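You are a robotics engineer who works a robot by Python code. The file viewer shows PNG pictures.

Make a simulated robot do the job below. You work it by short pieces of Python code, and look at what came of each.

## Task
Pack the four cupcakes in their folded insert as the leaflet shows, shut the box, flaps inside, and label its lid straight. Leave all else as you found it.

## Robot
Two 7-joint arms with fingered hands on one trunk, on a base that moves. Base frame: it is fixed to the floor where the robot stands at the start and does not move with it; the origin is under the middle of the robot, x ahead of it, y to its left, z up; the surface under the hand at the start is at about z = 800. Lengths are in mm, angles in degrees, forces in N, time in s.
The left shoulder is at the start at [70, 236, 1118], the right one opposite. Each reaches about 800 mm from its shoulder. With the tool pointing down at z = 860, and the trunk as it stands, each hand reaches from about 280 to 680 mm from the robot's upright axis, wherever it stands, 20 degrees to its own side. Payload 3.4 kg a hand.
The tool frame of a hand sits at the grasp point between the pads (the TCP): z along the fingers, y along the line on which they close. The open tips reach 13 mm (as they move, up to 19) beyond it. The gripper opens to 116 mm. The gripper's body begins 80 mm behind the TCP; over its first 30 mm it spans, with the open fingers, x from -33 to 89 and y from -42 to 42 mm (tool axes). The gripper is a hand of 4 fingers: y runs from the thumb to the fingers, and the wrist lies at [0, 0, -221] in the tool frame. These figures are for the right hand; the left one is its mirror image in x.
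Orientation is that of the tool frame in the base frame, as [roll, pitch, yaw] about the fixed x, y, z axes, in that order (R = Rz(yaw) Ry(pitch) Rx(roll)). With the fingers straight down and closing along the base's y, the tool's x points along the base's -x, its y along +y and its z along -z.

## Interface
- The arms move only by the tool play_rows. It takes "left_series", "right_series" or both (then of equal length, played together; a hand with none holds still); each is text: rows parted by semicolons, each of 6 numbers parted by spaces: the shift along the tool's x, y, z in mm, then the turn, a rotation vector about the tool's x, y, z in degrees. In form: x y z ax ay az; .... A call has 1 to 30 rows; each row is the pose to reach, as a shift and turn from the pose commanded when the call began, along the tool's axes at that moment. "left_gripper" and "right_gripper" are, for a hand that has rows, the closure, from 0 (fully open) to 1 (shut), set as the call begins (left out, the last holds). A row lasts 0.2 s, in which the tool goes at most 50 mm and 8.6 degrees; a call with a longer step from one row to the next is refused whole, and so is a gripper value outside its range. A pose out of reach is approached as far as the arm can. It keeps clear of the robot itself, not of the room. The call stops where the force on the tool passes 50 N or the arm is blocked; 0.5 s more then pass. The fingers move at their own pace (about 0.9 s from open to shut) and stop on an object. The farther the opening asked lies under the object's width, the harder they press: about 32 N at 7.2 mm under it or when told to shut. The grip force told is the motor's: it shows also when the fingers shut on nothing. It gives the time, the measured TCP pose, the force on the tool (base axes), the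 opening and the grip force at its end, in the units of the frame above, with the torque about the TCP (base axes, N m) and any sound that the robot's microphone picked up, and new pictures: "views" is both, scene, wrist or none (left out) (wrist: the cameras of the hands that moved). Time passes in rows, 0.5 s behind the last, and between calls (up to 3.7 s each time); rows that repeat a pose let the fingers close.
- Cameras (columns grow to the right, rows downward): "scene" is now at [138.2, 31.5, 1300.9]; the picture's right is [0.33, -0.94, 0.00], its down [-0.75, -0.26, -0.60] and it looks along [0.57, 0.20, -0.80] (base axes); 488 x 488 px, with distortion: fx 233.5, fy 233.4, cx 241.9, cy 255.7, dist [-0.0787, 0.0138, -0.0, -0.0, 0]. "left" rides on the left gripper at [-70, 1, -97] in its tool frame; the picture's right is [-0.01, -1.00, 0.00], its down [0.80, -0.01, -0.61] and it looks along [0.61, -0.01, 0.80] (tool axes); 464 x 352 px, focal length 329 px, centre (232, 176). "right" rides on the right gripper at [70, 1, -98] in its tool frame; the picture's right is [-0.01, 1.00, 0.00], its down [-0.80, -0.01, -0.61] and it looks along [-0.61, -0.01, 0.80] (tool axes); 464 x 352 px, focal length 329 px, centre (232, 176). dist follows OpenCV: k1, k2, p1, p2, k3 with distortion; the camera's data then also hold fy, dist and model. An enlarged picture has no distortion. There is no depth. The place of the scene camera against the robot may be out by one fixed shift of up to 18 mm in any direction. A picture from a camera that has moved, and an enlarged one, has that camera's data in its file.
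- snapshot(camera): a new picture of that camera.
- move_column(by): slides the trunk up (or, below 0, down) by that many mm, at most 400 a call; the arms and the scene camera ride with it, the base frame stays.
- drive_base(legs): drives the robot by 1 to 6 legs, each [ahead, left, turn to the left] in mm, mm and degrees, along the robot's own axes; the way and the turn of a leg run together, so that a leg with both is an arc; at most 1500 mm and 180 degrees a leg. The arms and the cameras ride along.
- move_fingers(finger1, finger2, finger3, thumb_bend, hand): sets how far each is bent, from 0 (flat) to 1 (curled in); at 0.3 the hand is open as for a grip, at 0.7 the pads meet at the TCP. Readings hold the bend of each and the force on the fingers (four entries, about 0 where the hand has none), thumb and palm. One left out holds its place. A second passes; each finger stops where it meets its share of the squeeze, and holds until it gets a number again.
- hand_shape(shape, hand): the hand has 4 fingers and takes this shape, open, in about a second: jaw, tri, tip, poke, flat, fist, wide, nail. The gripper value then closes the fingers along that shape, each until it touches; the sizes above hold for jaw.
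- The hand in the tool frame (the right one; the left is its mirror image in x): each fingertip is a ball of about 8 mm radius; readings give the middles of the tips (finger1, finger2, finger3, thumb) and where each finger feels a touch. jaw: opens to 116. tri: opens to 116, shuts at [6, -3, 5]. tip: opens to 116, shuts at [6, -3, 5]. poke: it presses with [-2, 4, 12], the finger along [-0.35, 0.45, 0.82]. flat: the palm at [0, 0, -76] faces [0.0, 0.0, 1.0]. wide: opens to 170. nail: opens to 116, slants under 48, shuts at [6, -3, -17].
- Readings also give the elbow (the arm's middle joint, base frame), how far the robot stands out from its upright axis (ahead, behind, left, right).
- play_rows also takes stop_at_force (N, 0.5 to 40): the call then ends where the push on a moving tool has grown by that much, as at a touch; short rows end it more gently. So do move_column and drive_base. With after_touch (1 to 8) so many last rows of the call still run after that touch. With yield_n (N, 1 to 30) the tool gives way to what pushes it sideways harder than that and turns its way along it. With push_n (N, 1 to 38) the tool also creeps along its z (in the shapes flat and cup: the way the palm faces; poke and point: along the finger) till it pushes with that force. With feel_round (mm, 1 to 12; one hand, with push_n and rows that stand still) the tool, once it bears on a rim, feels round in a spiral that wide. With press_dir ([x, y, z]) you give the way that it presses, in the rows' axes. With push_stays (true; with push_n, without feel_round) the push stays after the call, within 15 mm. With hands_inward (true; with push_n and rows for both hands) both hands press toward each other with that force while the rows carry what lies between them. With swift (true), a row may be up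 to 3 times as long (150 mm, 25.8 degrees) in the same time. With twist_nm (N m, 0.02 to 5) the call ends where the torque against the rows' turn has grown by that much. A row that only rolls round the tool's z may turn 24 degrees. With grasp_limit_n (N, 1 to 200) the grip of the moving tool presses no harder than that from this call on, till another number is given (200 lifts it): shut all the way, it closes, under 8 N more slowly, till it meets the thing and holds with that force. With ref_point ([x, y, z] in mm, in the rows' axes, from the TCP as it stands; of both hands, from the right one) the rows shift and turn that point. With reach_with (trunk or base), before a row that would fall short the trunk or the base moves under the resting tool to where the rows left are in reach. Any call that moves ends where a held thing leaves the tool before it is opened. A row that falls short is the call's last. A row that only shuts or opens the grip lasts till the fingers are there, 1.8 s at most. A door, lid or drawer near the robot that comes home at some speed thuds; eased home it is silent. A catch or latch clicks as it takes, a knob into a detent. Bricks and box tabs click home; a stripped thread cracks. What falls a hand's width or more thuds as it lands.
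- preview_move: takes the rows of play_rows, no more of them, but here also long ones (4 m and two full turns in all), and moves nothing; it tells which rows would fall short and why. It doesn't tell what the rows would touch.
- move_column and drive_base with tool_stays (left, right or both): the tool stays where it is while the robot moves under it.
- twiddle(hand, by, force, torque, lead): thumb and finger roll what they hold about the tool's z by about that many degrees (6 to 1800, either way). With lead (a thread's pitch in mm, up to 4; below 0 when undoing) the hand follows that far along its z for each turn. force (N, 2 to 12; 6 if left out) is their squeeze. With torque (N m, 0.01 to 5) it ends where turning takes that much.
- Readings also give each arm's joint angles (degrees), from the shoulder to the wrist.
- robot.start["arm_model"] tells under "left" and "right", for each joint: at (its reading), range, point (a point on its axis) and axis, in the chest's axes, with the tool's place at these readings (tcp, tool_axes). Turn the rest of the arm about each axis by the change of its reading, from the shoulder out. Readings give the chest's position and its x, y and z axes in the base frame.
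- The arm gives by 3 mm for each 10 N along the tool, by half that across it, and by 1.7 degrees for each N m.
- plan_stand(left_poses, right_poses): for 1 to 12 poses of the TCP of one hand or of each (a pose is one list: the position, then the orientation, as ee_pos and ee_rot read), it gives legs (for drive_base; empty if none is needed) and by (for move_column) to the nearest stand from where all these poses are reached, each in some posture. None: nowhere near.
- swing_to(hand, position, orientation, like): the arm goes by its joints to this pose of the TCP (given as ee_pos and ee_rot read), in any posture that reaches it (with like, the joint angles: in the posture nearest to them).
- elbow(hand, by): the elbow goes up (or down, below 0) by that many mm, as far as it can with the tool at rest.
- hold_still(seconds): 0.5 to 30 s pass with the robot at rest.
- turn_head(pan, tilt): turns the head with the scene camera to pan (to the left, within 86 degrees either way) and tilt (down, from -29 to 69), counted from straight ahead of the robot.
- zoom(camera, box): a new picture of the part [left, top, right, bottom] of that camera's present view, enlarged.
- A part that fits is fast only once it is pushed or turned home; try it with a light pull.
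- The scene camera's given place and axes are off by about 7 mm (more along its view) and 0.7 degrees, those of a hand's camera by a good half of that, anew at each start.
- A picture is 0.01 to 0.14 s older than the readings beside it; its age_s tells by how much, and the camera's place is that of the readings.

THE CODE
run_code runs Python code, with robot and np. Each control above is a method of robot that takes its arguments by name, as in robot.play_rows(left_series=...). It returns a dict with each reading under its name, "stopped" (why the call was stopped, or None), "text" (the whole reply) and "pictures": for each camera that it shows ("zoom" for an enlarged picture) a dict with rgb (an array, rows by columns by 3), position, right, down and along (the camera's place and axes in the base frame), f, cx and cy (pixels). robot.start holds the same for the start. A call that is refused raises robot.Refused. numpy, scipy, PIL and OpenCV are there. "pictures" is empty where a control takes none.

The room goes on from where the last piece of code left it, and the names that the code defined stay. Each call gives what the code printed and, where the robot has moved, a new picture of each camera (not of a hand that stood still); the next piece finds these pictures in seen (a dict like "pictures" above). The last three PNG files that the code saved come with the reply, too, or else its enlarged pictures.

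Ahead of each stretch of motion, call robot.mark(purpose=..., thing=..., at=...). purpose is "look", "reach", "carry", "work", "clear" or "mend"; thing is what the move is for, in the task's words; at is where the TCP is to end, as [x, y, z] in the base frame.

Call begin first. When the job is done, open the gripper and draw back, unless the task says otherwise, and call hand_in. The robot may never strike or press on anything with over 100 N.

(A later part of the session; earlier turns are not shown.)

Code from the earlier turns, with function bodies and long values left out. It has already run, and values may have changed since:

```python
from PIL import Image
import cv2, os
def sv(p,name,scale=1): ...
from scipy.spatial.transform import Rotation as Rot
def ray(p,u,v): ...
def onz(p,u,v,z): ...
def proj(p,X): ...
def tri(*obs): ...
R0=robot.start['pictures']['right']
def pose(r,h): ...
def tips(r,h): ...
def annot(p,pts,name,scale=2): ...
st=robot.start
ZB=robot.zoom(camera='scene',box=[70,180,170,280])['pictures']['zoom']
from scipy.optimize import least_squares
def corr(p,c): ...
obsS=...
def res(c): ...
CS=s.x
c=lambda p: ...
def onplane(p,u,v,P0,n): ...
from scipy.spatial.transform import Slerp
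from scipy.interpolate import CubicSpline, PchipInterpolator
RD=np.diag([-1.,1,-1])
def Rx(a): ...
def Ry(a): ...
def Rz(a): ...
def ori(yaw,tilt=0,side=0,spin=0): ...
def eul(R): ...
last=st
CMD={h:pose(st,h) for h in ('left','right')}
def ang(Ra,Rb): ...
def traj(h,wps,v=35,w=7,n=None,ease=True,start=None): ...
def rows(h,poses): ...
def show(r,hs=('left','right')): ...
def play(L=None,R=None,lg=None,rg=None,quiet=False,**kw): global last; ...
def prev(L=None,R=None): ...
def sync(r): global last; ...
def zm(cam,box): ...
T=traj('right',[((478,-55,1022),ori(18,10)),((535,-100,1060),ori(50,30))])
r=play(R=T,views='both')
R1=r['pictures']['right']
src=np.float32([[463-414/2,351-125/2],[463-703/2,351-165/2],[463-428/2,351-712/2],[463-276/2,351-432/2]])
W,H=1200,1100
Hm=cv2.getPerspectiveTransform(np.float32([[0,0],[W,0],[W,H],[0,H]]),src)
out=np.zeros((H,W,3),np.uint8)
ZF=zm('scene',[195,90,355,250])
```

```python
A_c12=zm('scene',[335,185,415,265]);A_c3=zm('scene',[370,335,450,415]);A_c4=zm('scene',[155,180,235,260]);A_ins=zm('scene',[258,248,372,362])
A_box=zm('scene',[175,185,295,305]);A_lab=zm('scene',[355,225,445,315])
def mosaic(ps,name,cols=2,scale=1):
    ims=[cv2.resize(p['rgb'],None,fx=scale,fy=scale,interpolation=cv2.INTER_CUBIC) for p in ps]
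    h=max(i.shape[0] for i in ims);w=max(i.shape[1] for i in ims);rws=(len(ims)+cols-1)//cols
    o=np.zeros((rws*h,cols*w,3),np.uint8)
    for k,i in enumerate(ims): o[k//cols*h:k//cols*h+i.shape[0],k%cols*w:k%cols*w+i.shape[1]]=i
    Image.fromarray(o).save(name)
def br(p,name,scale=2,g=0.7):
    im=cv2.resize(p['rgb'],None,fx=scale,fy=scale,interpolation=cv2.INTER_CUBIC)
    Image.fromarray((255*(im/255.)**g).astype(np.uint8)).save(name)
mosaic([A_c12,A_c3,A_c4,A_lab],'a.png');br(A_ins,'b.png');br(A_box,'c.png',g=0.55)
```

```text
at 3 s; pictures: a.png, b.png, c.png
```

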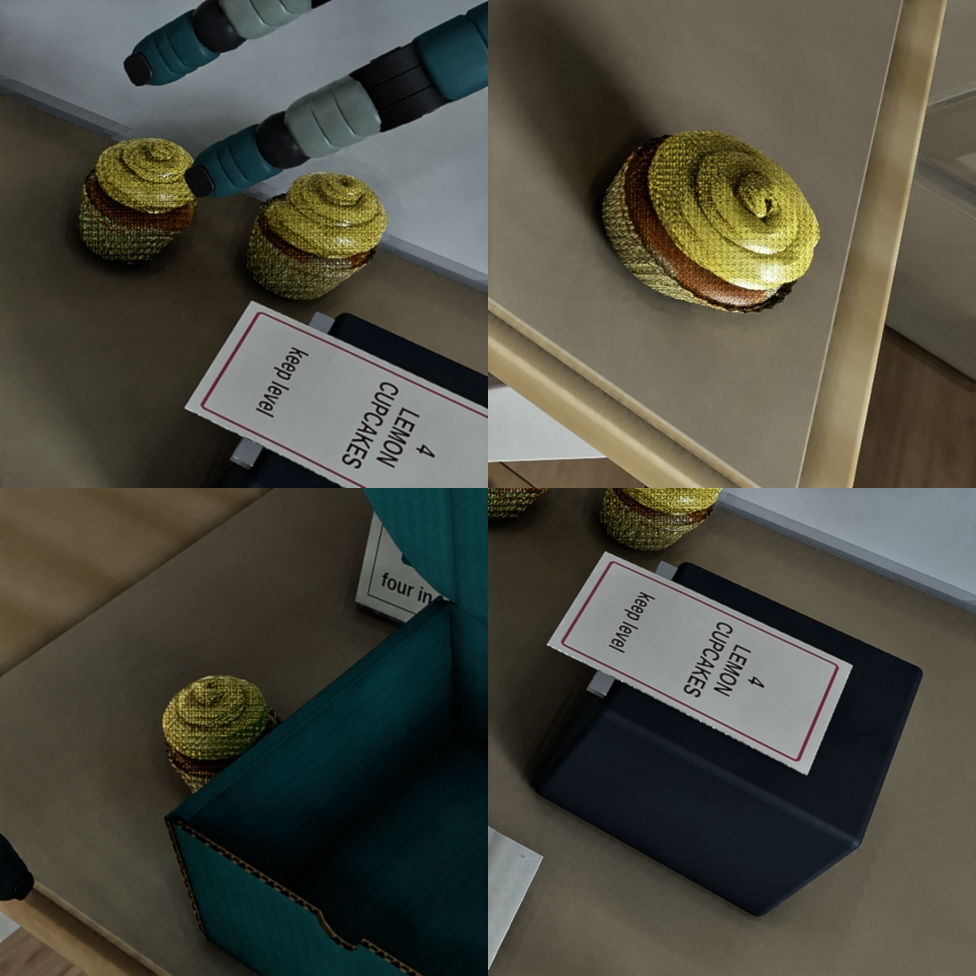

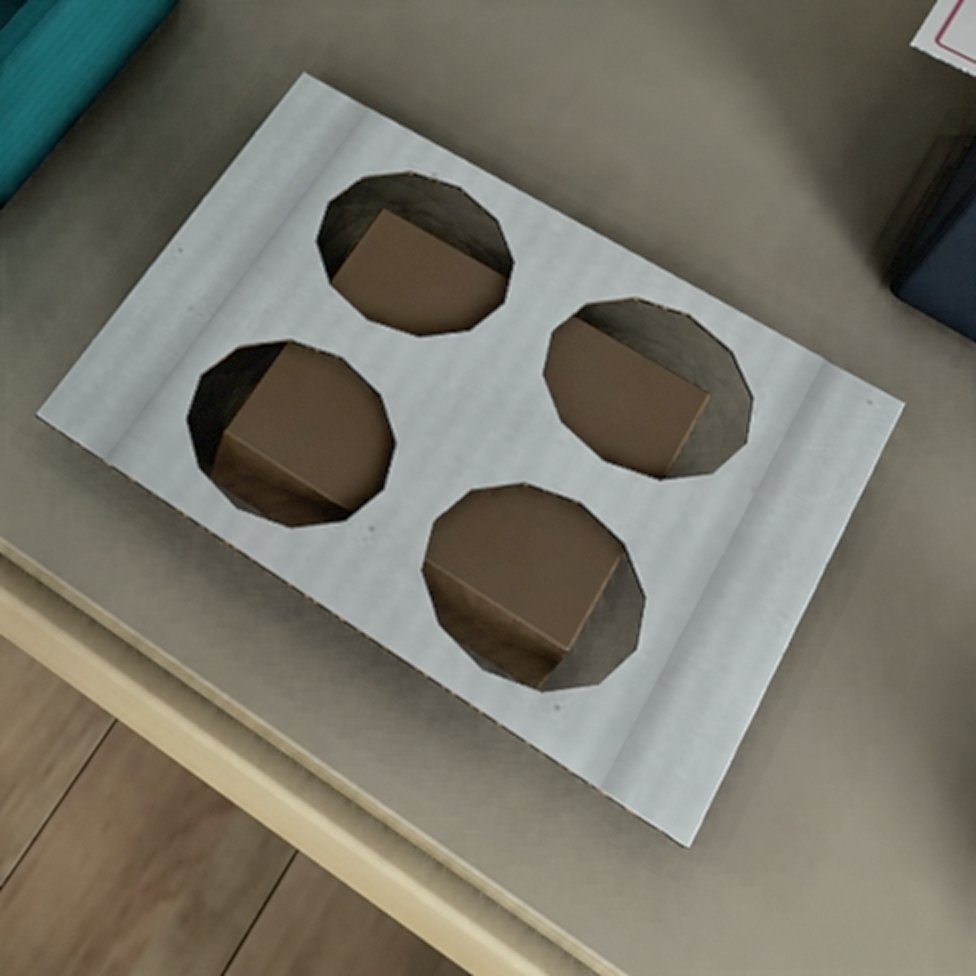

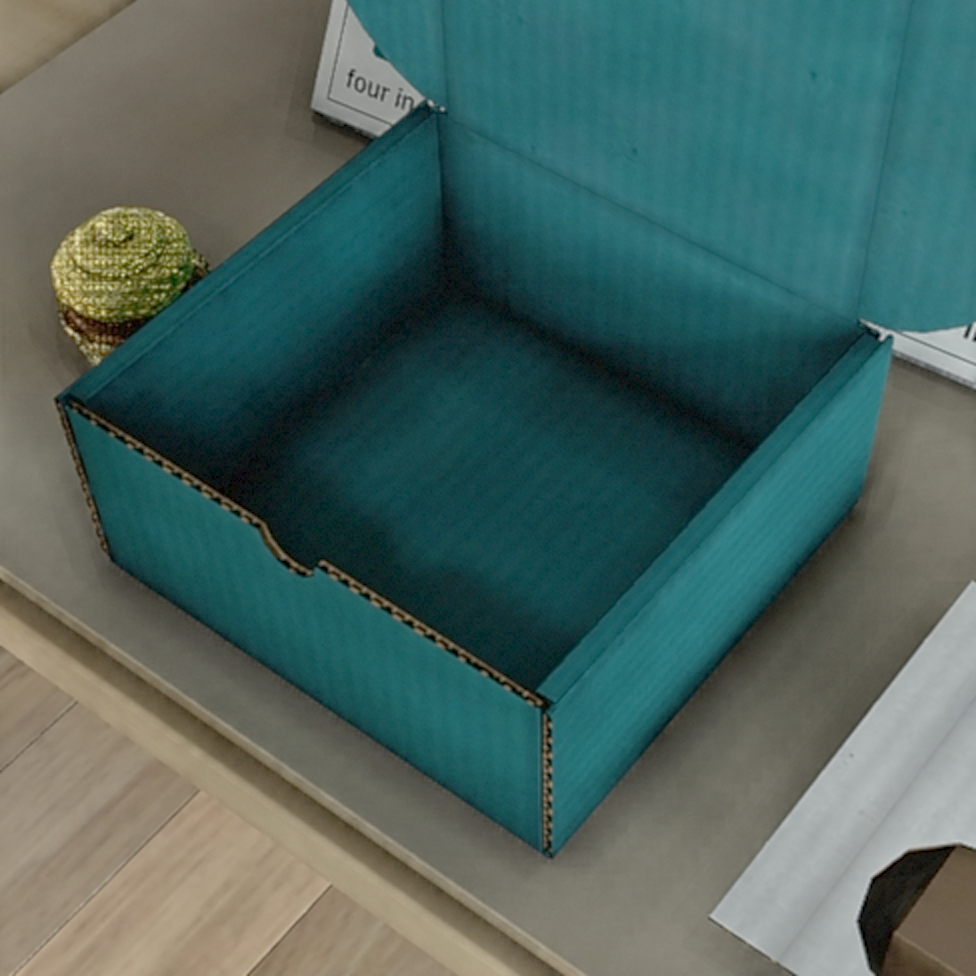

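```python
robot.mark(purpose='reach',thing='insert',at=[532,-103,1061])
r=robot.drive_base(legs=[[100,130,0]],tool_stays='right');sync(r);show(r);print(r['robot x, y, heading'],r['chest position'])
r=robot.turn_head(pan=-15,tilt=56);sync(r);S2=r['pictures']['scene'];print({k:v for k,v in S2.items() if k!='rgb'})
```

```text
t 7.2 stopped: None
  left pos [439.2, 497.6, 966.4] rot [-179.9, -0.1, 179.9] F [-0.3, -0.4, -0.3] M [0.02, -0.01, 0.0] gap 116.0 grip 0.0 ff [0.1, 0.0, 0.0, 0.0, 0.0, 0.1] 
    q [-0.4, 75.5, 21.6, 128.9, 91.6, -115.5, 126.4] elbow [199.1, 638.8, 1056.3]
  right pos [535.0, -99.2, 1060.7] rot [179.8, 30.1, -130.2] F [0.2, -0.2, 0.3] M [-0.04, -0.02, 0.0] gap 115.9 grip 0.0 ff [0.1, 0.1, 0.1, 0.1, 0.0, 0.0] 
    q [77.7, 76.9, -49.3, 122.0, 105.0, -85.4, -92.5] elbow [252.6, -364.1, 1117.9]
[102.7, 133.2, 0.0] [105.1, 133.7, 1114.8]
{'position': array([ 237. ,  111.4, 1293.4]), 'right': array([-0.3, -1. ,  0. ]), 'down': array([-0.8,  0.2, -0.6]), 'along': array([ 0.5, -0.1, -0.8]), 'f': 233.5, 'cx': 241.9, 'cy': 255.7, 'fy': 233.4, 'dist': array([-0.1,  0. , -0. , -0. ,  0. ]), 'model': 'radial', 'age_s': 0.049}
at 9 s; pictures: scene, left
```

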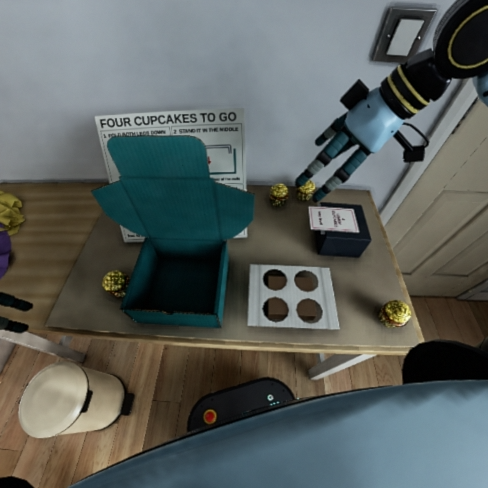

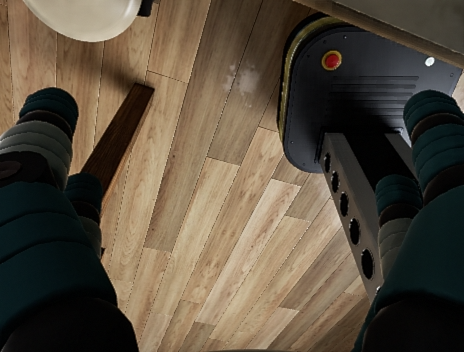

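```python
B_ins=zm('scene',[240,245,346,351]);B_box=zm('scene',[112,220,236,344]);B_lid=zm('scene',[85,100,260,275])
B_c12=zm('scene',[255,155,335,235]);B_c3=zm('scene',[355,275,435,355]);B_c4=zm('scene',[75,245,155,325]);B_lab=zm('scene',[298,185,378,265])
br(B_ins,'a.png');br(B_box,'b.png',g=0.55);br(B_lid,'c.png')
```

```text
at 9 s; pictures: a.png, b.png, c.png
```

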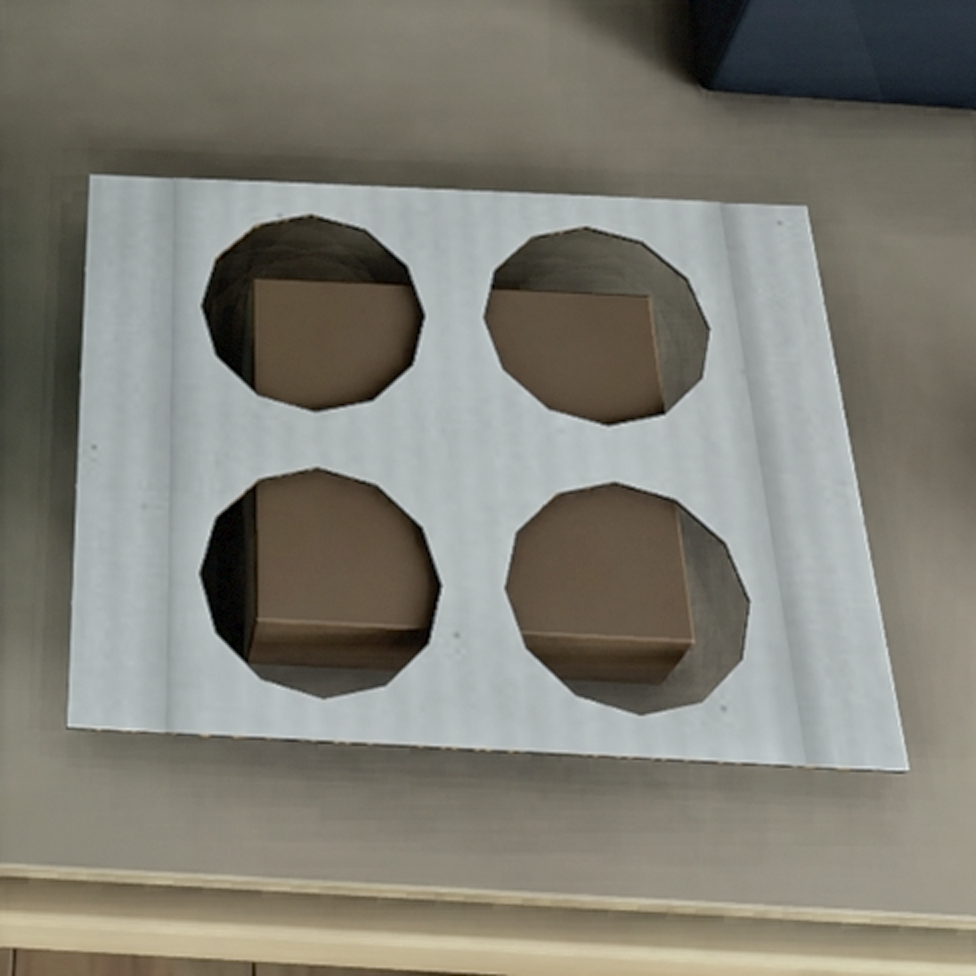

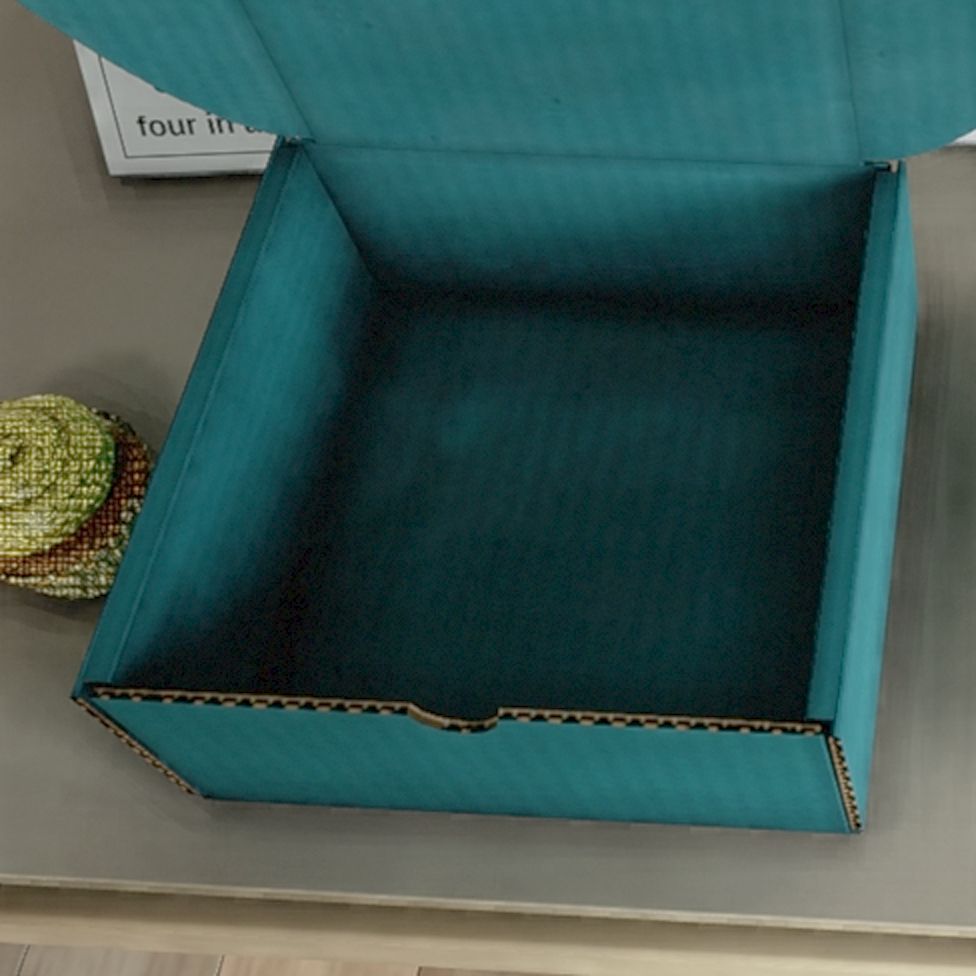

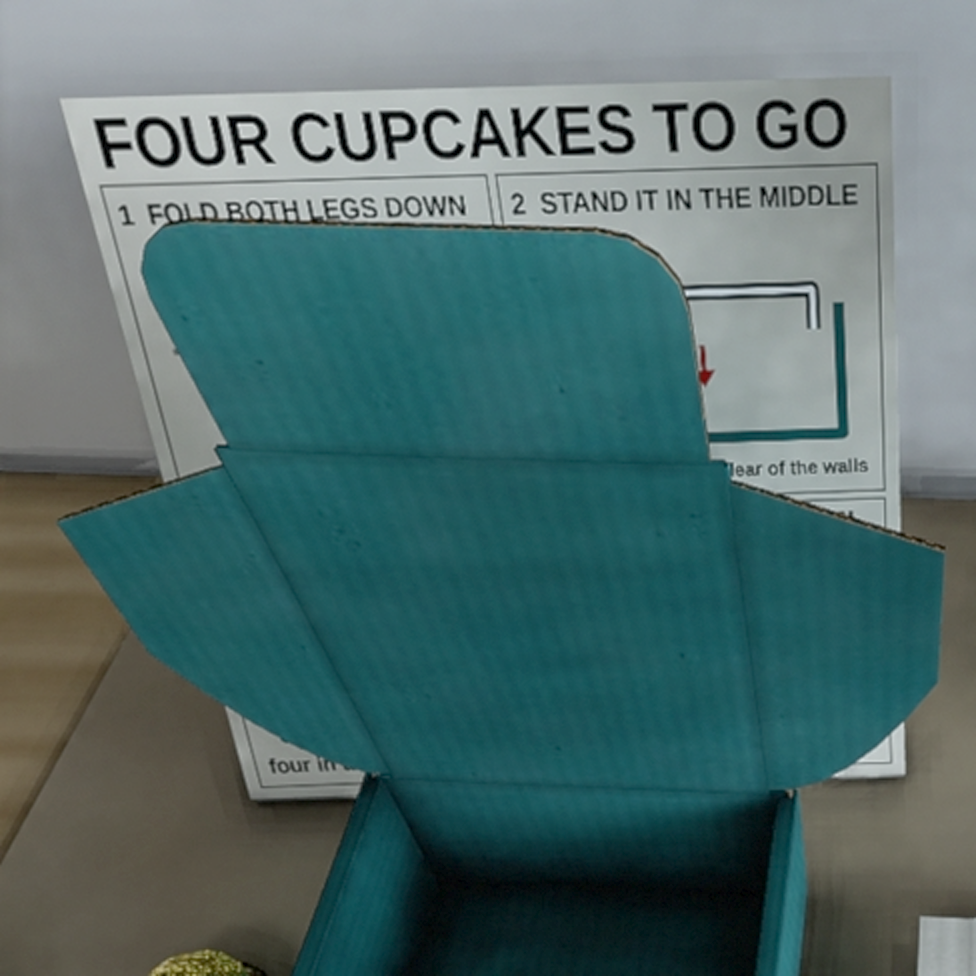

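```python
mosaic([B_c12,B_c3,B_c4,B_lab],'a.png')
B_h=zm('scene',[285,70,435,220]);annot(corr(B_h,CS),tips(last,'right'),'b.png')
R1b=zm('right',[232,0,464,352]);br(R1b,'c.png');R2=robot.snapshot(camera='right')['pictures']['right']
```

```text
at 9 s; pictures: a.png, b.png, c.png
```

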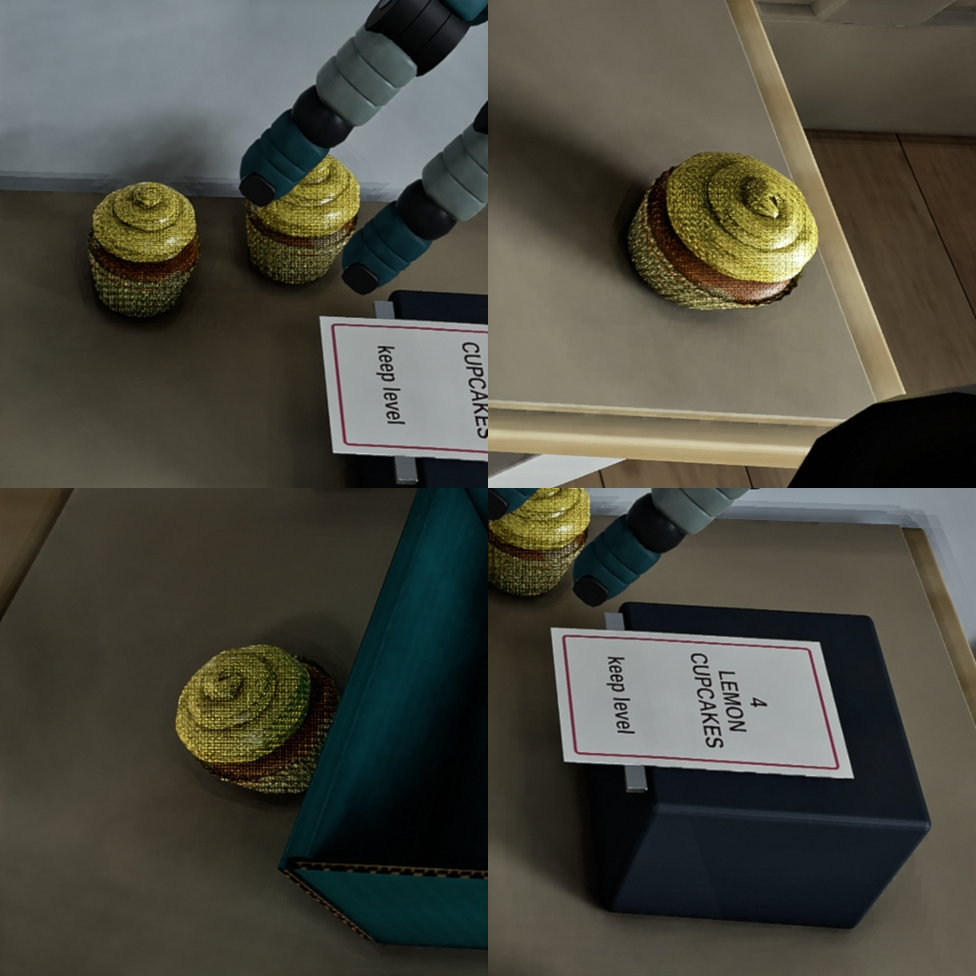

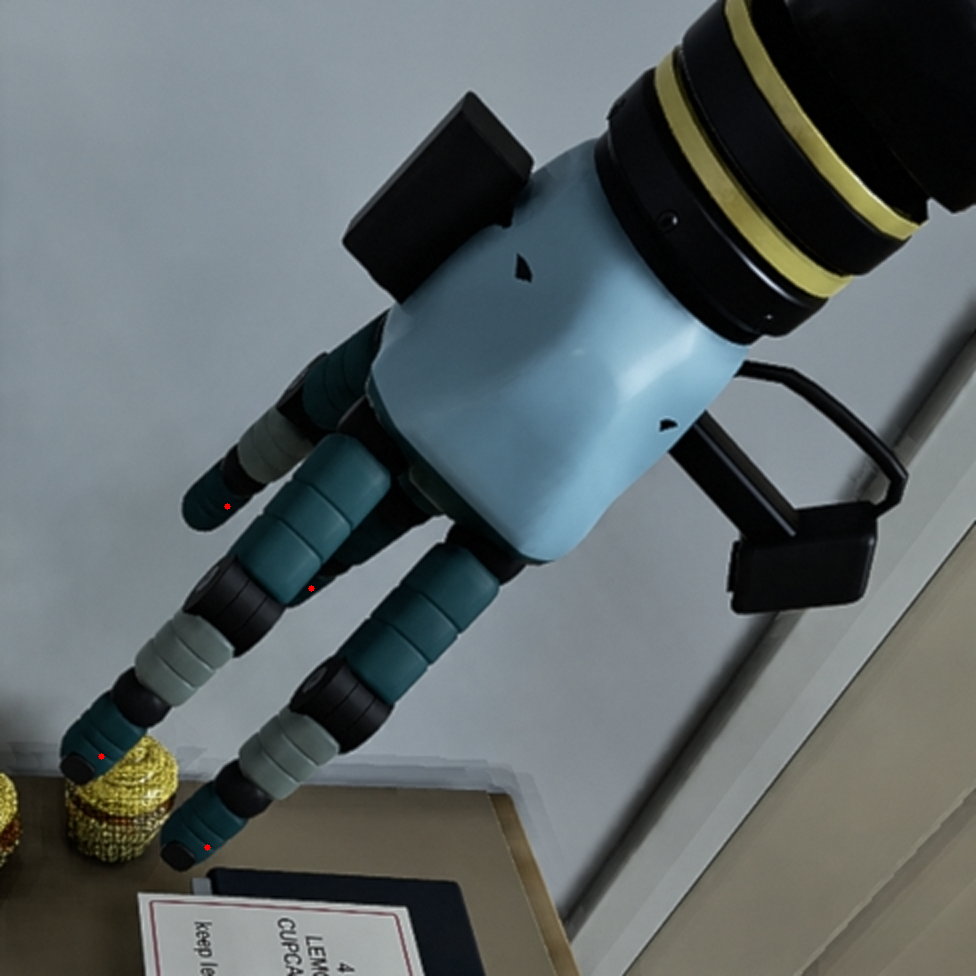

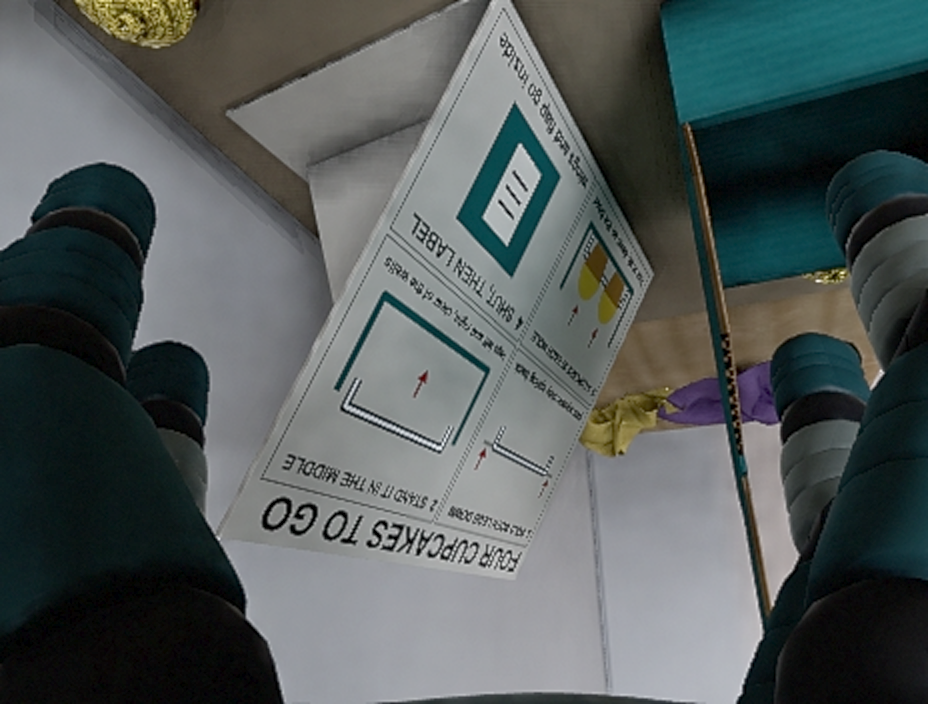

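```python
h2=lambda u,v:((u+.5)/2-.5,(v+.5)/2-.5)
OB=[] # (pointname, picture, cam, view, u, v, sigma)
def add(name,p,cam,view,uv,sig=1.0): OB.append((name,p,cam,view,uv[0],uv[1],sig))
for n,a,b in [('iFL',(305,72),(90,174)),('iFR',(905,403),(807,206)),('iNR',(689,846),(909,769)),('iNL',(36,413),(67,726)),('kFL',(385,208),(254,279)),('kFR',(710,398),(649,296)),('kNR',(569,650),(693,642)),('kNL',(226,432),(258,620))]:
    add(n,A_ins,'S','S1',h2(*a));add(n,B_ins,'S','S2',h2(*b))
for n,a,b in [('bNRb',(549,857),(862,831)),('bNLt',(56,399),(72,697)),('bFRt',(892,337),(905,163)),('bNLb',(110,559),(203,797)),('bNRt',(553,708),(836,733)),('notchL',(265,525),(409,705)),('notchR',(320,563),(498,710))]:
    add(n,A_box,'S','S1',h2(*a),1.5);add(n,B_box,'S','S2',h2(*b),1.5)
for n,a,b in [('wLt',(70,353),(57,521)),('wRt',(739,627),(945,550)),('lidL',(195,327),(216,447)),('lidR',(573,468),(725,463)),('wRb',(697,765),(937,684)),('lfTL',(247,53),(60,98)),('lfBR',(667,902),(905,774)),('lfBL',(118,678),(250,799)),('lfTR',(960,207),(891,76))]:
    add(n,ZF,'S','S1',h2(*a));add(n,B_lid,'S','S2',h2(*b))
add('foot',ZF,'S','S1',h2(795,684))
for n,a in [('lfTL',(515,579)),('lfTR',(219,539)),('lfBL',(654,273)),('bFRt',(679,122)),('foot',(226,110))]: add(n,R1b,'R','R2',h2(*a),1.0)
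for n,a in [('lfBR',(234,162)),('foot',(205,272)),('bFRt',(319,161)),('iFL',(261,79)),('wRb',(254,207))]: add(n,R0,'R','R0',a,1.0)
for n,a,b in [('laFL',(606,551),(551,628)),('laFR',(853,663),(820,642)),('laNR',(808,775),(854,778)),('laNL',(546,644),(565,762))]:
    add(n,A_lab,'S','S1',(a[0]-488,a[1]-488),1.5);add(n,B_lab,'S','S2',(b[0]-488,b[1]-488),1.5)
add('c1',A_c12,'S','S1',(160,150),4);add('c1',B_c12,'S','S2',(147,196),4)
add('c2',A_c12,'S','S1',(345,183),4);add('c2',B_c12,'S','S2',(322,168),5)
add('c3',A_c3,'S','S1',(762-488,197),4);add('c3',B_c3,'S','S2',(765-488,195),4)
add('c4',A_c4,'S','S1',(213,686-488),4);add('c4',B_c4,'S','S2',(224,685-488),4)
KN=[(p,'S','S0',X,uv,4.) for p,X,uv in obsS]
t2=tips(last,'right')
KN+=[(B_h,'S','S2',t2[1],h2(92,748),4.),(B_h,'S','S2',t2[0],h2(192,838),4.),(B_h,'S','S2',t2[2],h2(208,502),4.)]
CAL={'S':np.zeros(9),'R':np.zeros(6),'L':np.zeros(6)}
def cc(p,cam,cal=None,dv=None):
    k=(cal or CAL)[cam]; q=corr(p,k[:6])
    if cam=='S': q['position']=q['position']+k[6:9]
    if dv is not None:
        q['position']=q['position']+dv[:3]; Rr=Rot.from_rotvec(np.radians(dv[3:])).as_matrix()
        for a in('right','down','along'): q[a]=Rr@q[a]
    return q
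def BA(verbose=True):
    global PT,DV
    names=sorted({o[0] for o in OB}); views=sorted({o[3] for o in OB}|{k[2] for k in KN})
    X0=[tri(*[(cc(o[1],o[2]),o[4],o[5]) for o in OB if o[0]==n])[0] for n in names]
    def unpack(x):
        cal={'S':x[:9],'R':x[9:15],'L':x[15:21]}; dv={v:x[21+6*i:27+6*i] for i,v in enumerate(views)}
        k=21+6*len(views); return cal,dv,{n:x[k+3*i:k+3*i+3] for i,n in enumerate(names)}
    def f(x):
        cal,dv,P=unpack(x); r=[]; ch={}
        def g(p,cam,view):
            if id(p) not in ch: ch[id(p)]=cc(p,cam,cal,dv[view])
            return ch[id(p)]
        for n,p,cam,view,u,v,s in OB: r.extend((proj(g(p,cam,view),P[n])-(u,v))/s)
        for p,cam,view,X,uv,s in KN: r.extend((proj(g(p,cam,view),X)-uv)/s)
        r.extend(cal['S']/[4,4,6,.5,.5,.5,9,9,9])
        for k in 'RL': r.extend(cal[k]/[2.5,2.5,3.5,.3,.3,.3])
        for v in views: r.extend(dv[v]/[.8,.8,.8,.1,.1,.1])
        for a,b in LEVEL: r.append((P[a][2]-P[b][2])/0.5)
        return np.array(r)
    s=least_squares(f,np.r_[CAL['S'],CAL['R'],CAL['L'],np.zeros(6*len(views)),np.ravel(X0)],loss='soft_l1')
    cal,DV,PT=unpack(s.x); CAL.update(cal); r=f(s.x)
    if verbose:
        print({k:np.round(v,2).tolist() for k,v in CAL.items()}); print({k:np.round(v,2).tolist() for k,v in DV.items()}); print('rms',np.sqrt(np.mean(r**2)))
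        print('big',[(o[0],o[3],np.round(r[2*i:2*i+2],1).tolist()) for i,o in enumerate(OB) if np.abs(r[2*i:2*i+2]).max()>1.5]); print('kn',r[2*len(OB):2*len(OB)+2*len(KN)])
LEVEL=[('iFL','iFR'),('iFL','iNL'),('iFL','iNR'),('bNRb','bNLb'),('bNRt','bNLt'),('bNRt','bFRt'),('laFL','laFR'),('laFL','laNR'),('laFL','laNL'),('lfBR','lfBL')]
BA()
for n in PT: print(n,PT[n])
```

```text
{'S': [-0.98, 0.48, -2.99, 0.13, -0.09, 0.53, -0.43, 10.41, 4.02], 'R': [-3.39, 3.76, 2.27, -0.05, -0.16, -0.05], 'L': [0.0, 0.0, -0.0, -0.0, 0.0, 0.0]}
{'R0': [0.09, -0.35, -0.14, -0.02, 0.01, -0.02], 'R2': [-0.07, 0.09, 0.24, 0.01, -0.02, 0.02], 'S0': [-0.04, 0.16, -0.25, 0.01, 0.02, 0.0], 'S1': [0.07, -0.18, -0.05, 0.0, -0.02, 0.01], 'S2': [-0.03, 0.07, 0.34, -0.0, 0.0, -0.03]}
rms 0.428900415088596
big [('wRb', 'S1', [-1.9, 0.8]), ('wRb', 'S2', [0.6, -2.1]), ('lfBL', 'S1', [-0.3, -1.9])]
kn [-1.2  0.  -0.2  0.5  1.2 -0.  -0.6 -0.   0.2  0.2  0.2 -0.3 -0.  -0.4  0.5 -0.5  1.  -0.4]
bFRt [552.1  73.5 889.8]
bNLb [447.9 303.7 811.8]
bNLt [447.6 305.  889.8]
bNRb [388.9 129.1 811.8]
bNRt [389.6 128.7 889.8]
c1 [ 715.6 -117.9  869. ]
c2 [ 689.4 -190.9  890.2]
c3 [ 308.9 -228.4  867.2]
c4 [531.8 329.9 879.7]
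foot [793.8 -33.5 811.9]
iFL [505.9  31.  841.6]
iFR [ 447.1 -142.   841.6]
iNL [370.2  77.1 841.5]
iNR [311.9 -96.2 841.6]
kFL [466.9  -0.3 838.5]
kFR [436.3 -94.7 835.6]
kNL [383.   27.8 837.6]
kNR [351.5 -65.3 838.1]
laFL [ 603.7 -151.2  886.3]
laFR [ 564.8 -257.4  886.4]
laNL [ 532.6 -124.1  886.3]
laNR [ 493.7 -230.7  886.3]
lfBL [680.2 330.  813.8]
lfBR [606.1   8.6 813.8]
lfTL [ 822.6  295.1 1074.8]
lfTR [ 749.   -23.9 1075.4]
lidL [ 608.9  239.6 1055.3]
lidR [ 556.1   85.  1056. ]
notchL [424.8 227.1 887.3]
notchR [417.5 206.6 887.2]
wLt [ 627.4  304.3 1026.1]
wRb [530.4  19.9 964.8]
wRt [ 531.8   19.4 1025.5]
at 9 s; pictures: none, as the robot has not moved
```

```python
YAW=-18.7
Uv=Rz(YAW)
def T2B(u,v,z): return Uv@np.array([u,v,z],float)
def B2T(X): return Uv.T@np.array(X,float)
for n in PT: print(n,B2T(PT[n]))
Bi=cc(B_ins,'S',dv=DV['S2'])
f=lambda u,v:B2T(onz(Bi,*h2(u,v),841.6))
print('creases',f(176,178),f(166,731),f(722,203),f(806,765))
for pts in [[(201,307),(425,316),(310,214),(317,411)],[(484,317),(711,329),(586,226),(609,426)],[(199,573),(442,585),(317,467),(324,698)],[(504,587),(750,600),(614,482),(641,716)]]:
    Q=np.array([f(*p) for p in pts]);print(Q.mean(0),np.linalg.norm(Q[0]-Q[1]),np.linalg.norm(Q[2]-Q[3]))
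AM=st['arm_model']
def fk(h,q,r=None,links=False):
    m=AM[h]; r=r or last; Rr=np.eye(3); t=np.zeros(3); pts=[]
    for i in range(7):
        a=np.array(m['axis'][i]);a=a/np.linalg.norm(a);p=np.array(m['point'][i]); pts.append(Rr@p+t)
        Ri=Rot.from_rotvec(a*np.radians(q[i]-m['at'][i])).as_matrix()
        t=Rr@(p-Ri@p)+t; Rr=Rr@Ri
    C=np.array(r['chest axes']).T; c0=np.array(r['chest position'])
    P=C@(Rr@np.array(m['tcp'])+t)+c0; Rt=C@Rr@np.array(m['tool_axes']).T
    if links: return P,Rt,[C@p+c0 for p in pts]
    return P,Rt
for h in('left','right'):
    P,Rt=fk(h,last[h+'_joint angles']);print(h,P-pose(last,h)[0],ang(Rt,pose(last,h)[1]))
def ik(h,P,R,q0,r=None,wq=0.02):
    lo,hi=np.array(AM[h]['range']).T
    def e(q):
        p,Rt=fk(h,q,r); return np.r_[p-P,3*np.degrees(Rot.from_matrix(R@Rt.T).as_rotvec()),wq*(q-q0)]
    s=least_squares(e,np.clip(q0,lo+.01,hi-.01),bounds=(lo,hi));return s.x,np.linalg.norm(s.fun[:6])
def sim(h,poses,q0=None,every=4,r=None):
    q=np.array(q0 if q0 is not None else last[h+'_joint angles'],float)
    for i,(P,R) in enumerate(poses):
        q,e=ik(h,P,R,q,r)
        if i%every==0 or i==len(poses)-1: L=fk(h,q,r,links=True)[2];print(i,P,q,'err %.1f'%e,'elbow',L[3],'wrist',L[5])
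    return q
```

```text
bFRt [499.4 246.6 889.8]
bNLb [326.8 431.3 811.8]
bNLt [326.2 432.4 889.8]
bNRb [327.  247.  811.8]
bNRt [327.7 246.8 889.8]
c1 [715.6 117.7 869. ]
c2 [714.2  40.2 890.2]
c3 [ 365.9 -117.3  867.2]
c4 [398.  483.  879.7]
foot [762.6 222.8 811.9]
iFL [469.3 191.6 841.6]
iFR [469.    8.8 841.6]
iNL [326.  191.7 841.5]
iNR [326.3   8.9 841.6]
kFL [442.3 149.4 838.5]
kFR [443.6  50.2 835.6]
kNL [353.9 149.1 837.6]
kNR [353.9  50.8 838.1]
laFL [620.3  50.3 886.3]
laFR [617.5 -62.7 886.4]
laNL [544.3  53.2 886.3]
laNR [541.6 -60.3 886.3]
lfBL [538.4 530.6 813.8]
lfBR [571.4 202.4 813.8]
lfTL [ 684.6  543.2 1074.8]
lfTR [ 717.2  217.5 1075.4]
lidL [ 499.9  422.2 1055.3]
lidR [ 499.5  258.8 1056. ]
notchL [329.5 351.3 887.3]
notchR [329.2 329.5 887.2]
wLt [ 496.7  489.4 1026.1]
wRb [496.  189.  964.8]
wRt [ 497.5  188.8 1025.5]
creases [469.2 169.5 841.6] [326.1 169.9 841.6] [468.9  30.1 841.6] [326.   31.  841.6]
[432.3 135.2 841.6] 55.259463988784354 55.118066227550706
[432.5  65.4 841.6] 55.43563100356438 55.46924144713406
[362.8 135.2 841.6] 55.4437215025813 55.26110880167982
[362.8  65.6 841.6] 55.545855499887224 55.418530903981186
left [-2.4 -1.6  0.3] 0.18806396465234704
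right [-2.1 -2.  -0.9] 0.1504862250182779
at 9 s; pictures: none, as the robot has not moved
```

```python
robot.mark(purpose='reach',thing='insert legs',at=list(np.round(T2B(397.6,15.6,865),0)))
r=robot.hand_shape(shape='poke',hand='right');r=robot.hand_shape(shape='poke',hand='left');last=r
for h in('left','right'): print(h,r[h+'_fingertips'],r[h+'_bend'])
B_h2=zm('scene',[285,70,435,220]);annot(cc(B_h2,'S'),tips(last,'right'),'b.png')
RfR=Uv@Rx(8)@Rz(38)@RD; RfL=Uv@Rx(-8)@Rz(142)@RD
TLa=traj('left',[(T2B(300,500,985),ori(-80)),(T2B(350,330,975),ori(-170)),(T2B(397.6,190,915),RfL)],w=8)
print(len(TLa));sim('left',TLa)
TRa=traj('right',[(T2B(397.6,10,915),RfR)]);sim('right',TRa)
```

```text
left [[-19.0, 11.9, -19.5], [19.0, 11.7, -19.2], [19.1, -10.6, -19.1], [-2.6, 2.7, 6.0]] [0.73, 0.73, 0.73, 0.18]
right [[19.1, 12.1, -21.7], [-19.2, 11.9, -20.8], [-19.1, -12.6, -21.2], [1.1, 0.2, 5.5]] [0.73, 0.73, 0.73, 0.3]
39
0 [439.3 492.3 968. ] [   1.    77.7   19.3  128.3   93.  -113.5  123.1] err 0.0 elbow [ 200.7  637.  1067.2] wrist [ 439.6  492.6 1189.5]
4 [441.3 469.7 974. ] [   3.7   89.7   12.9  129.6  100.7 -103.   110.2] err 0.0 elbow [ 200.3  641.2 1122.3] wrist [ 441.6  469.9 1195.5]
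8 [443.1 439.6 980. ] [ -5.5 103.5  19.3 130.9 109.2 -91.2  92.8] err 0.0 elbow [ 206.6  631.2 1186. ] wrist [ 443.3  439.7 1201.5]
12 [444.3 398.5 984.4] [-14.9 113.6  28.8 132.  115.2 -83.7  72.3] err 0.0 elbow [ 228.3  612.6 1227.1] wrist [ 444.3  398.6 1205.9]
16 [443.7 345.3 984.5] [-24.6 123.7  39.8 132.3 119.9 -77.3  49.5] err 0.0 elbow [ 262.1  584.6 1258.5] wrist [ 443.6  345.3 1206. ]
20 [440.2 281.2 981.6] [-34.2 135.2  51.7 130.5 122.8 -72.5  26.5] err 0.0 elbow [ 305.4  543.9 1279.2] wrist [ 440.1  281.3 1203.1]
24 [437.5 215.9 976.5] [-43.3 147.   62.2 125.5 123.1 -70.7   4.5] err 0.0 elbow [ 348.8  494.9 1283.5] wrist [ 437.4  216.  1198. ]
28 [437.3 158.1 965.4] [-66.  147.   81.9 123.8 109.2 -77.2 -11.4] err 14.2 elbow [ 397.8  492.3 1211.5] wrist [ 433.7  190.7 1186.3]
32 [437.4 109.9 945. ] [-66.  147.   77.7 125.5 106.9 -64.3 -32.5] err 39.8 elbow [ 398.4  492.7 1209.5] wrist [ 432.1  193.3 1162.7]
36 [437.5  70.5 924.6] [-66.  147.   73.2 126.7 104.8 -53.3 -49.6] err 64.4 elbow [ 399.   493.1 1207.4] wrist [ 431.9  197.8 1139.3]
38 [437.5  52.5 915. ] [-66.  147.   71.1 127.2 103.9 -48.5 -57.4] err 77.0 elbow [ 399.3  493.4 1206.4] wrist [ 431.9  200.4 1128.9]
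0 [ 522.1 -101.5 1049.3] [ 77.2  78.1 -50.  124.5 104.7 -85.8 -88.7] err 0.0 elbow [ 251.1 -367.7 1114.9] wrist [ 454.4 -181.1 1244.5]
4 [ 431.8 -112.   964.1] [ 71.2  90.8 -55.6 142.8 102.5 -84.4 -66.3] err 0.0 elbow [ 195.  -378.4 1123.2] wrist [ 397.2 -156.8 1178.1]
7 [ 379.8 -118.   915. ] [ 57.5  91.1 -52.6 144.  101.3 -87.  -56.6] err 18.9 elbow [ 195.  -378.4 1119.6] wrist [ 400.1 -153.3 1134.8]
at 12 s; pictures: scene, right, left, b.png
```

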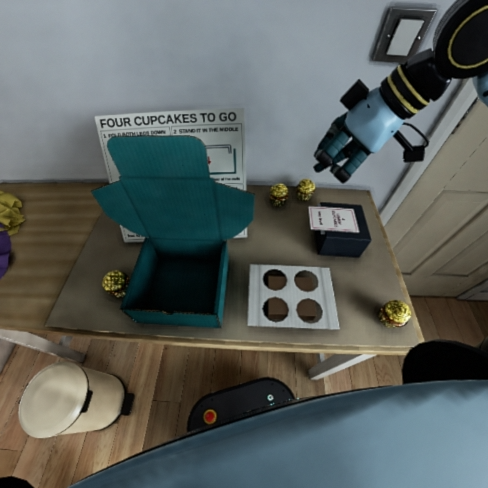

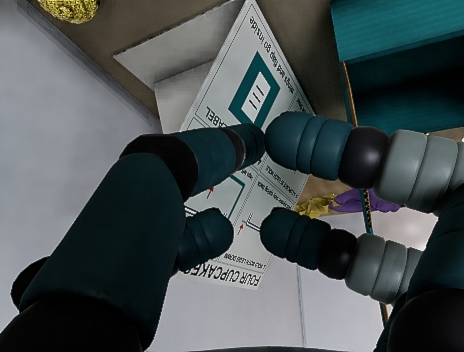

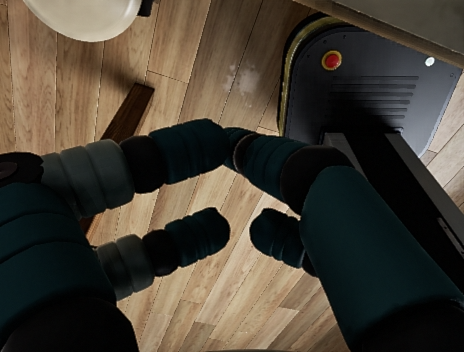

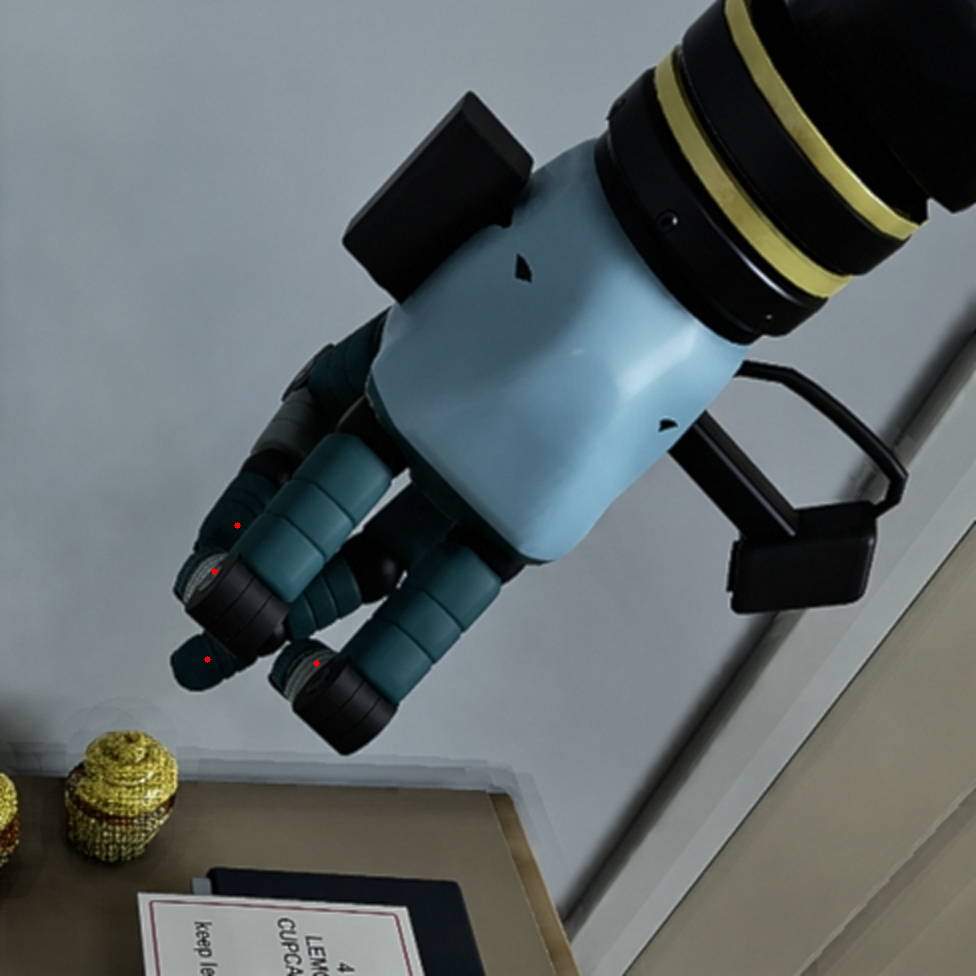

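```python
RfR=Uv@Rx(10)@Rz(38)@RD; RfL=Uv@Rx(-10)@Rz(142)@RD
TLa=traj('left',[(T2B(300,500,985),ori(-80)),(T2B(350,330,975),ori(-170)),(T2B(397.6,190,915),RfL),(T2B(397.6,170,830),RfL)],w=8)
TRa=traj('right',[(T2B(397.6,10,915),RfR),(T2B(397.6,30,830),RfR)])
prev(L=TLa[1::2]+[TLa[-1]]);prev(R=TRa)
print(robot.plan_stand(left_poses=[list(T2B(397.6,170,830))+eul(RfL),list(T2B(397.6,190,900))+eul(RfL)],right_poses=[list(T2B(397.6,30,830))+eul(RfR),list(T2B(397.6,10,900))+eul(RfR)])['text'])
```

```text
left hand would fall short: row 14, 15, 16, 17, 18, 19, 20, 21, 22 (row 14: joint 1, 2 at its end (1 is at the shoulder); short by 26.0 mm and 239.0 degrees; another posture of the arm reaches the last pose; with reach_with the robot looks for a place from which the rows are in reach)
left fingertips at the last pose, as now bent (base frame): [[410.0, 46.0, 848.0], [431.0, 15.0, 852.0], [450.0, 27.0, 849.0], [425.0, 34.0, 824.0]]
right hand would fall short: row 5, 6, 7, 8, 9, 10, 11 (row 5: joint 4 at its end (1 is at the shoulder); short by 27.0 mm and 4.0 degrees; the last pose is in reach with the trunk moved by 50.0 mm; with reach_with the robot looks for a place from which the rows are in reach)
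right fingertips at the last pose, as now bent (base frame): [[364.0, -97.0, 849.0], [400.0, -85.0, 853.0], [408.0, -107.0, 850.0], [386.0, -98.0, 823.0]]
legs: [[-75.0, 0.0, 0.0]]
by: 0.0
at 12 s; pictures: scene
```

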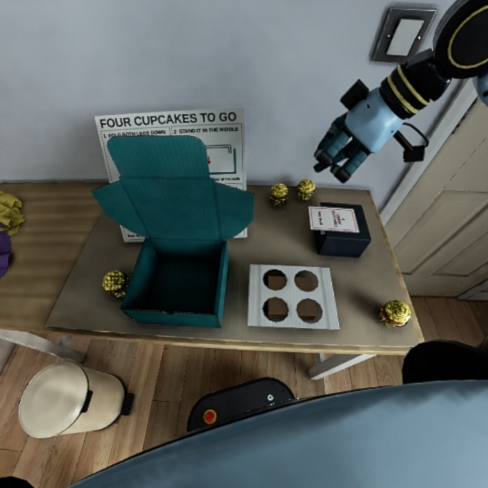

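```python
def rr(dz=0,dx=0,dy=0):
    r=dict(last); r['chest position']=list(np.array(last['chest position'])+[dx,dy,dz]); return r
rng=np.random.default_rng(0)
def sols(h,P,R,r=None,n=25):
    lo,hi=np.array(AM[h]['range']).T; out=[]
    for k in range(n):
        q0=lo+(hi-lo)*rng.uniform(.1,.9,7); q,e=ik(h,P,R,q0,r,wq=0.001)
        if e<1: out.append((np.min(np.minimum(q-lo,hi-q)),q))
    out.sort(key=lambda a:-a[0]);return out
for dz in(60,130):
  r_=rr(dz)
  for h,P,R in(('left',T2B(397.6,175,835),RfL),('right',T2B(397.6,25,835),RfR)):
    print(dz,h)
    for m,q in sols(h,P,R,r_,n=14)[:5]: print('  %.0f'%m,q,fk(h,q,r_,True)[2][3])
```

```text
60 left
  22 [ 51.4   6.7 -76.9  99.1  56.8 -92.5 -62.1] [ 391.2  371.6 1008.8]
  13 [  38.5    2.3  -65.5   99.1 -136.   102.1  109.9] [352.5 352.4 968.1]
  8 [  30.8   -1.8  -58.9   99.1   34.8 -107.1  -76.4] [324.9 334.8 948.8]
  0 [ 125.5  -23.  -140.8   99.1  -26.3   24.    97.4] [ 384.1  243.7 1299.4]
60 right
  1 [ -23.1   63.1   -3.4  143.4 -123.    85.1  117.8] [ 148.4 -347.3 1047.6]
  1 [  94.1   86.6 -125.7  143.4 -114.1   61.8  130.8] [ 211.6 -376.2 1160.4]
  1 [   7.2   85.5  -37.8  143.4 -115.5   66.4  128.5] [ 198.4 -375.8 1138.5]
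  1 [-23.4  58.1  -2.  143.4  55.  -89.  -64.8] [ 139.7 -335.8 1029.4]
  1 [-21.6  69.6  -6.  143.4  59.5 -80.  -59. ] [ 161.6 -359.7 1072.6]
130 left
  30 [  63.     6.7  -98.1   91.5 -114.    71.   121.6] [ 415.5  371.3 1116.9]
  28 [  69.9    5.4 -105.    91.6   71.9  -65.   -55.9] [ 427.9  365.4 1143.7]
  26 [  76.3    3.2 -111.4   91.5 -102.4   59.2  125.9] [ 436.5  356.1 1170. ]
  12 [  24.4   -1.3  -59.3   91.6 -151.8   97.5   97.4] [ 298.4  337.1 1002.8]
  9 [  21.8   -2.9  -56.7   91.6 -155.2   98.8   94.9] [287.8 330.  998.5]
130 right
  10 [  65.4   79.4 -109.9  134.  -125.4   53.7  134.2] [ 236.9 -368.4 1203.4]
  10 [  59.8   79.7 -104.1  134.  -125.5   54.4  133.5] [ 233.5 -368.7 1199.9]
  10 [   0.3   75.3  -41.7  134.  -127.8   64.   125.3] [ 193.1 -364.2 1156.7]
  10 [  42.2   80.   -85.8  134.  -125.9   56.8  131.5] [ 223.6 -368.9 1189.6]
  10 [  35.4   79.8  -78.7  134.  -126.1   57.7  130.7] [ 219.8 -368.7 1185.5]
at 12 s; pictures: none, as the robot has not moved
```

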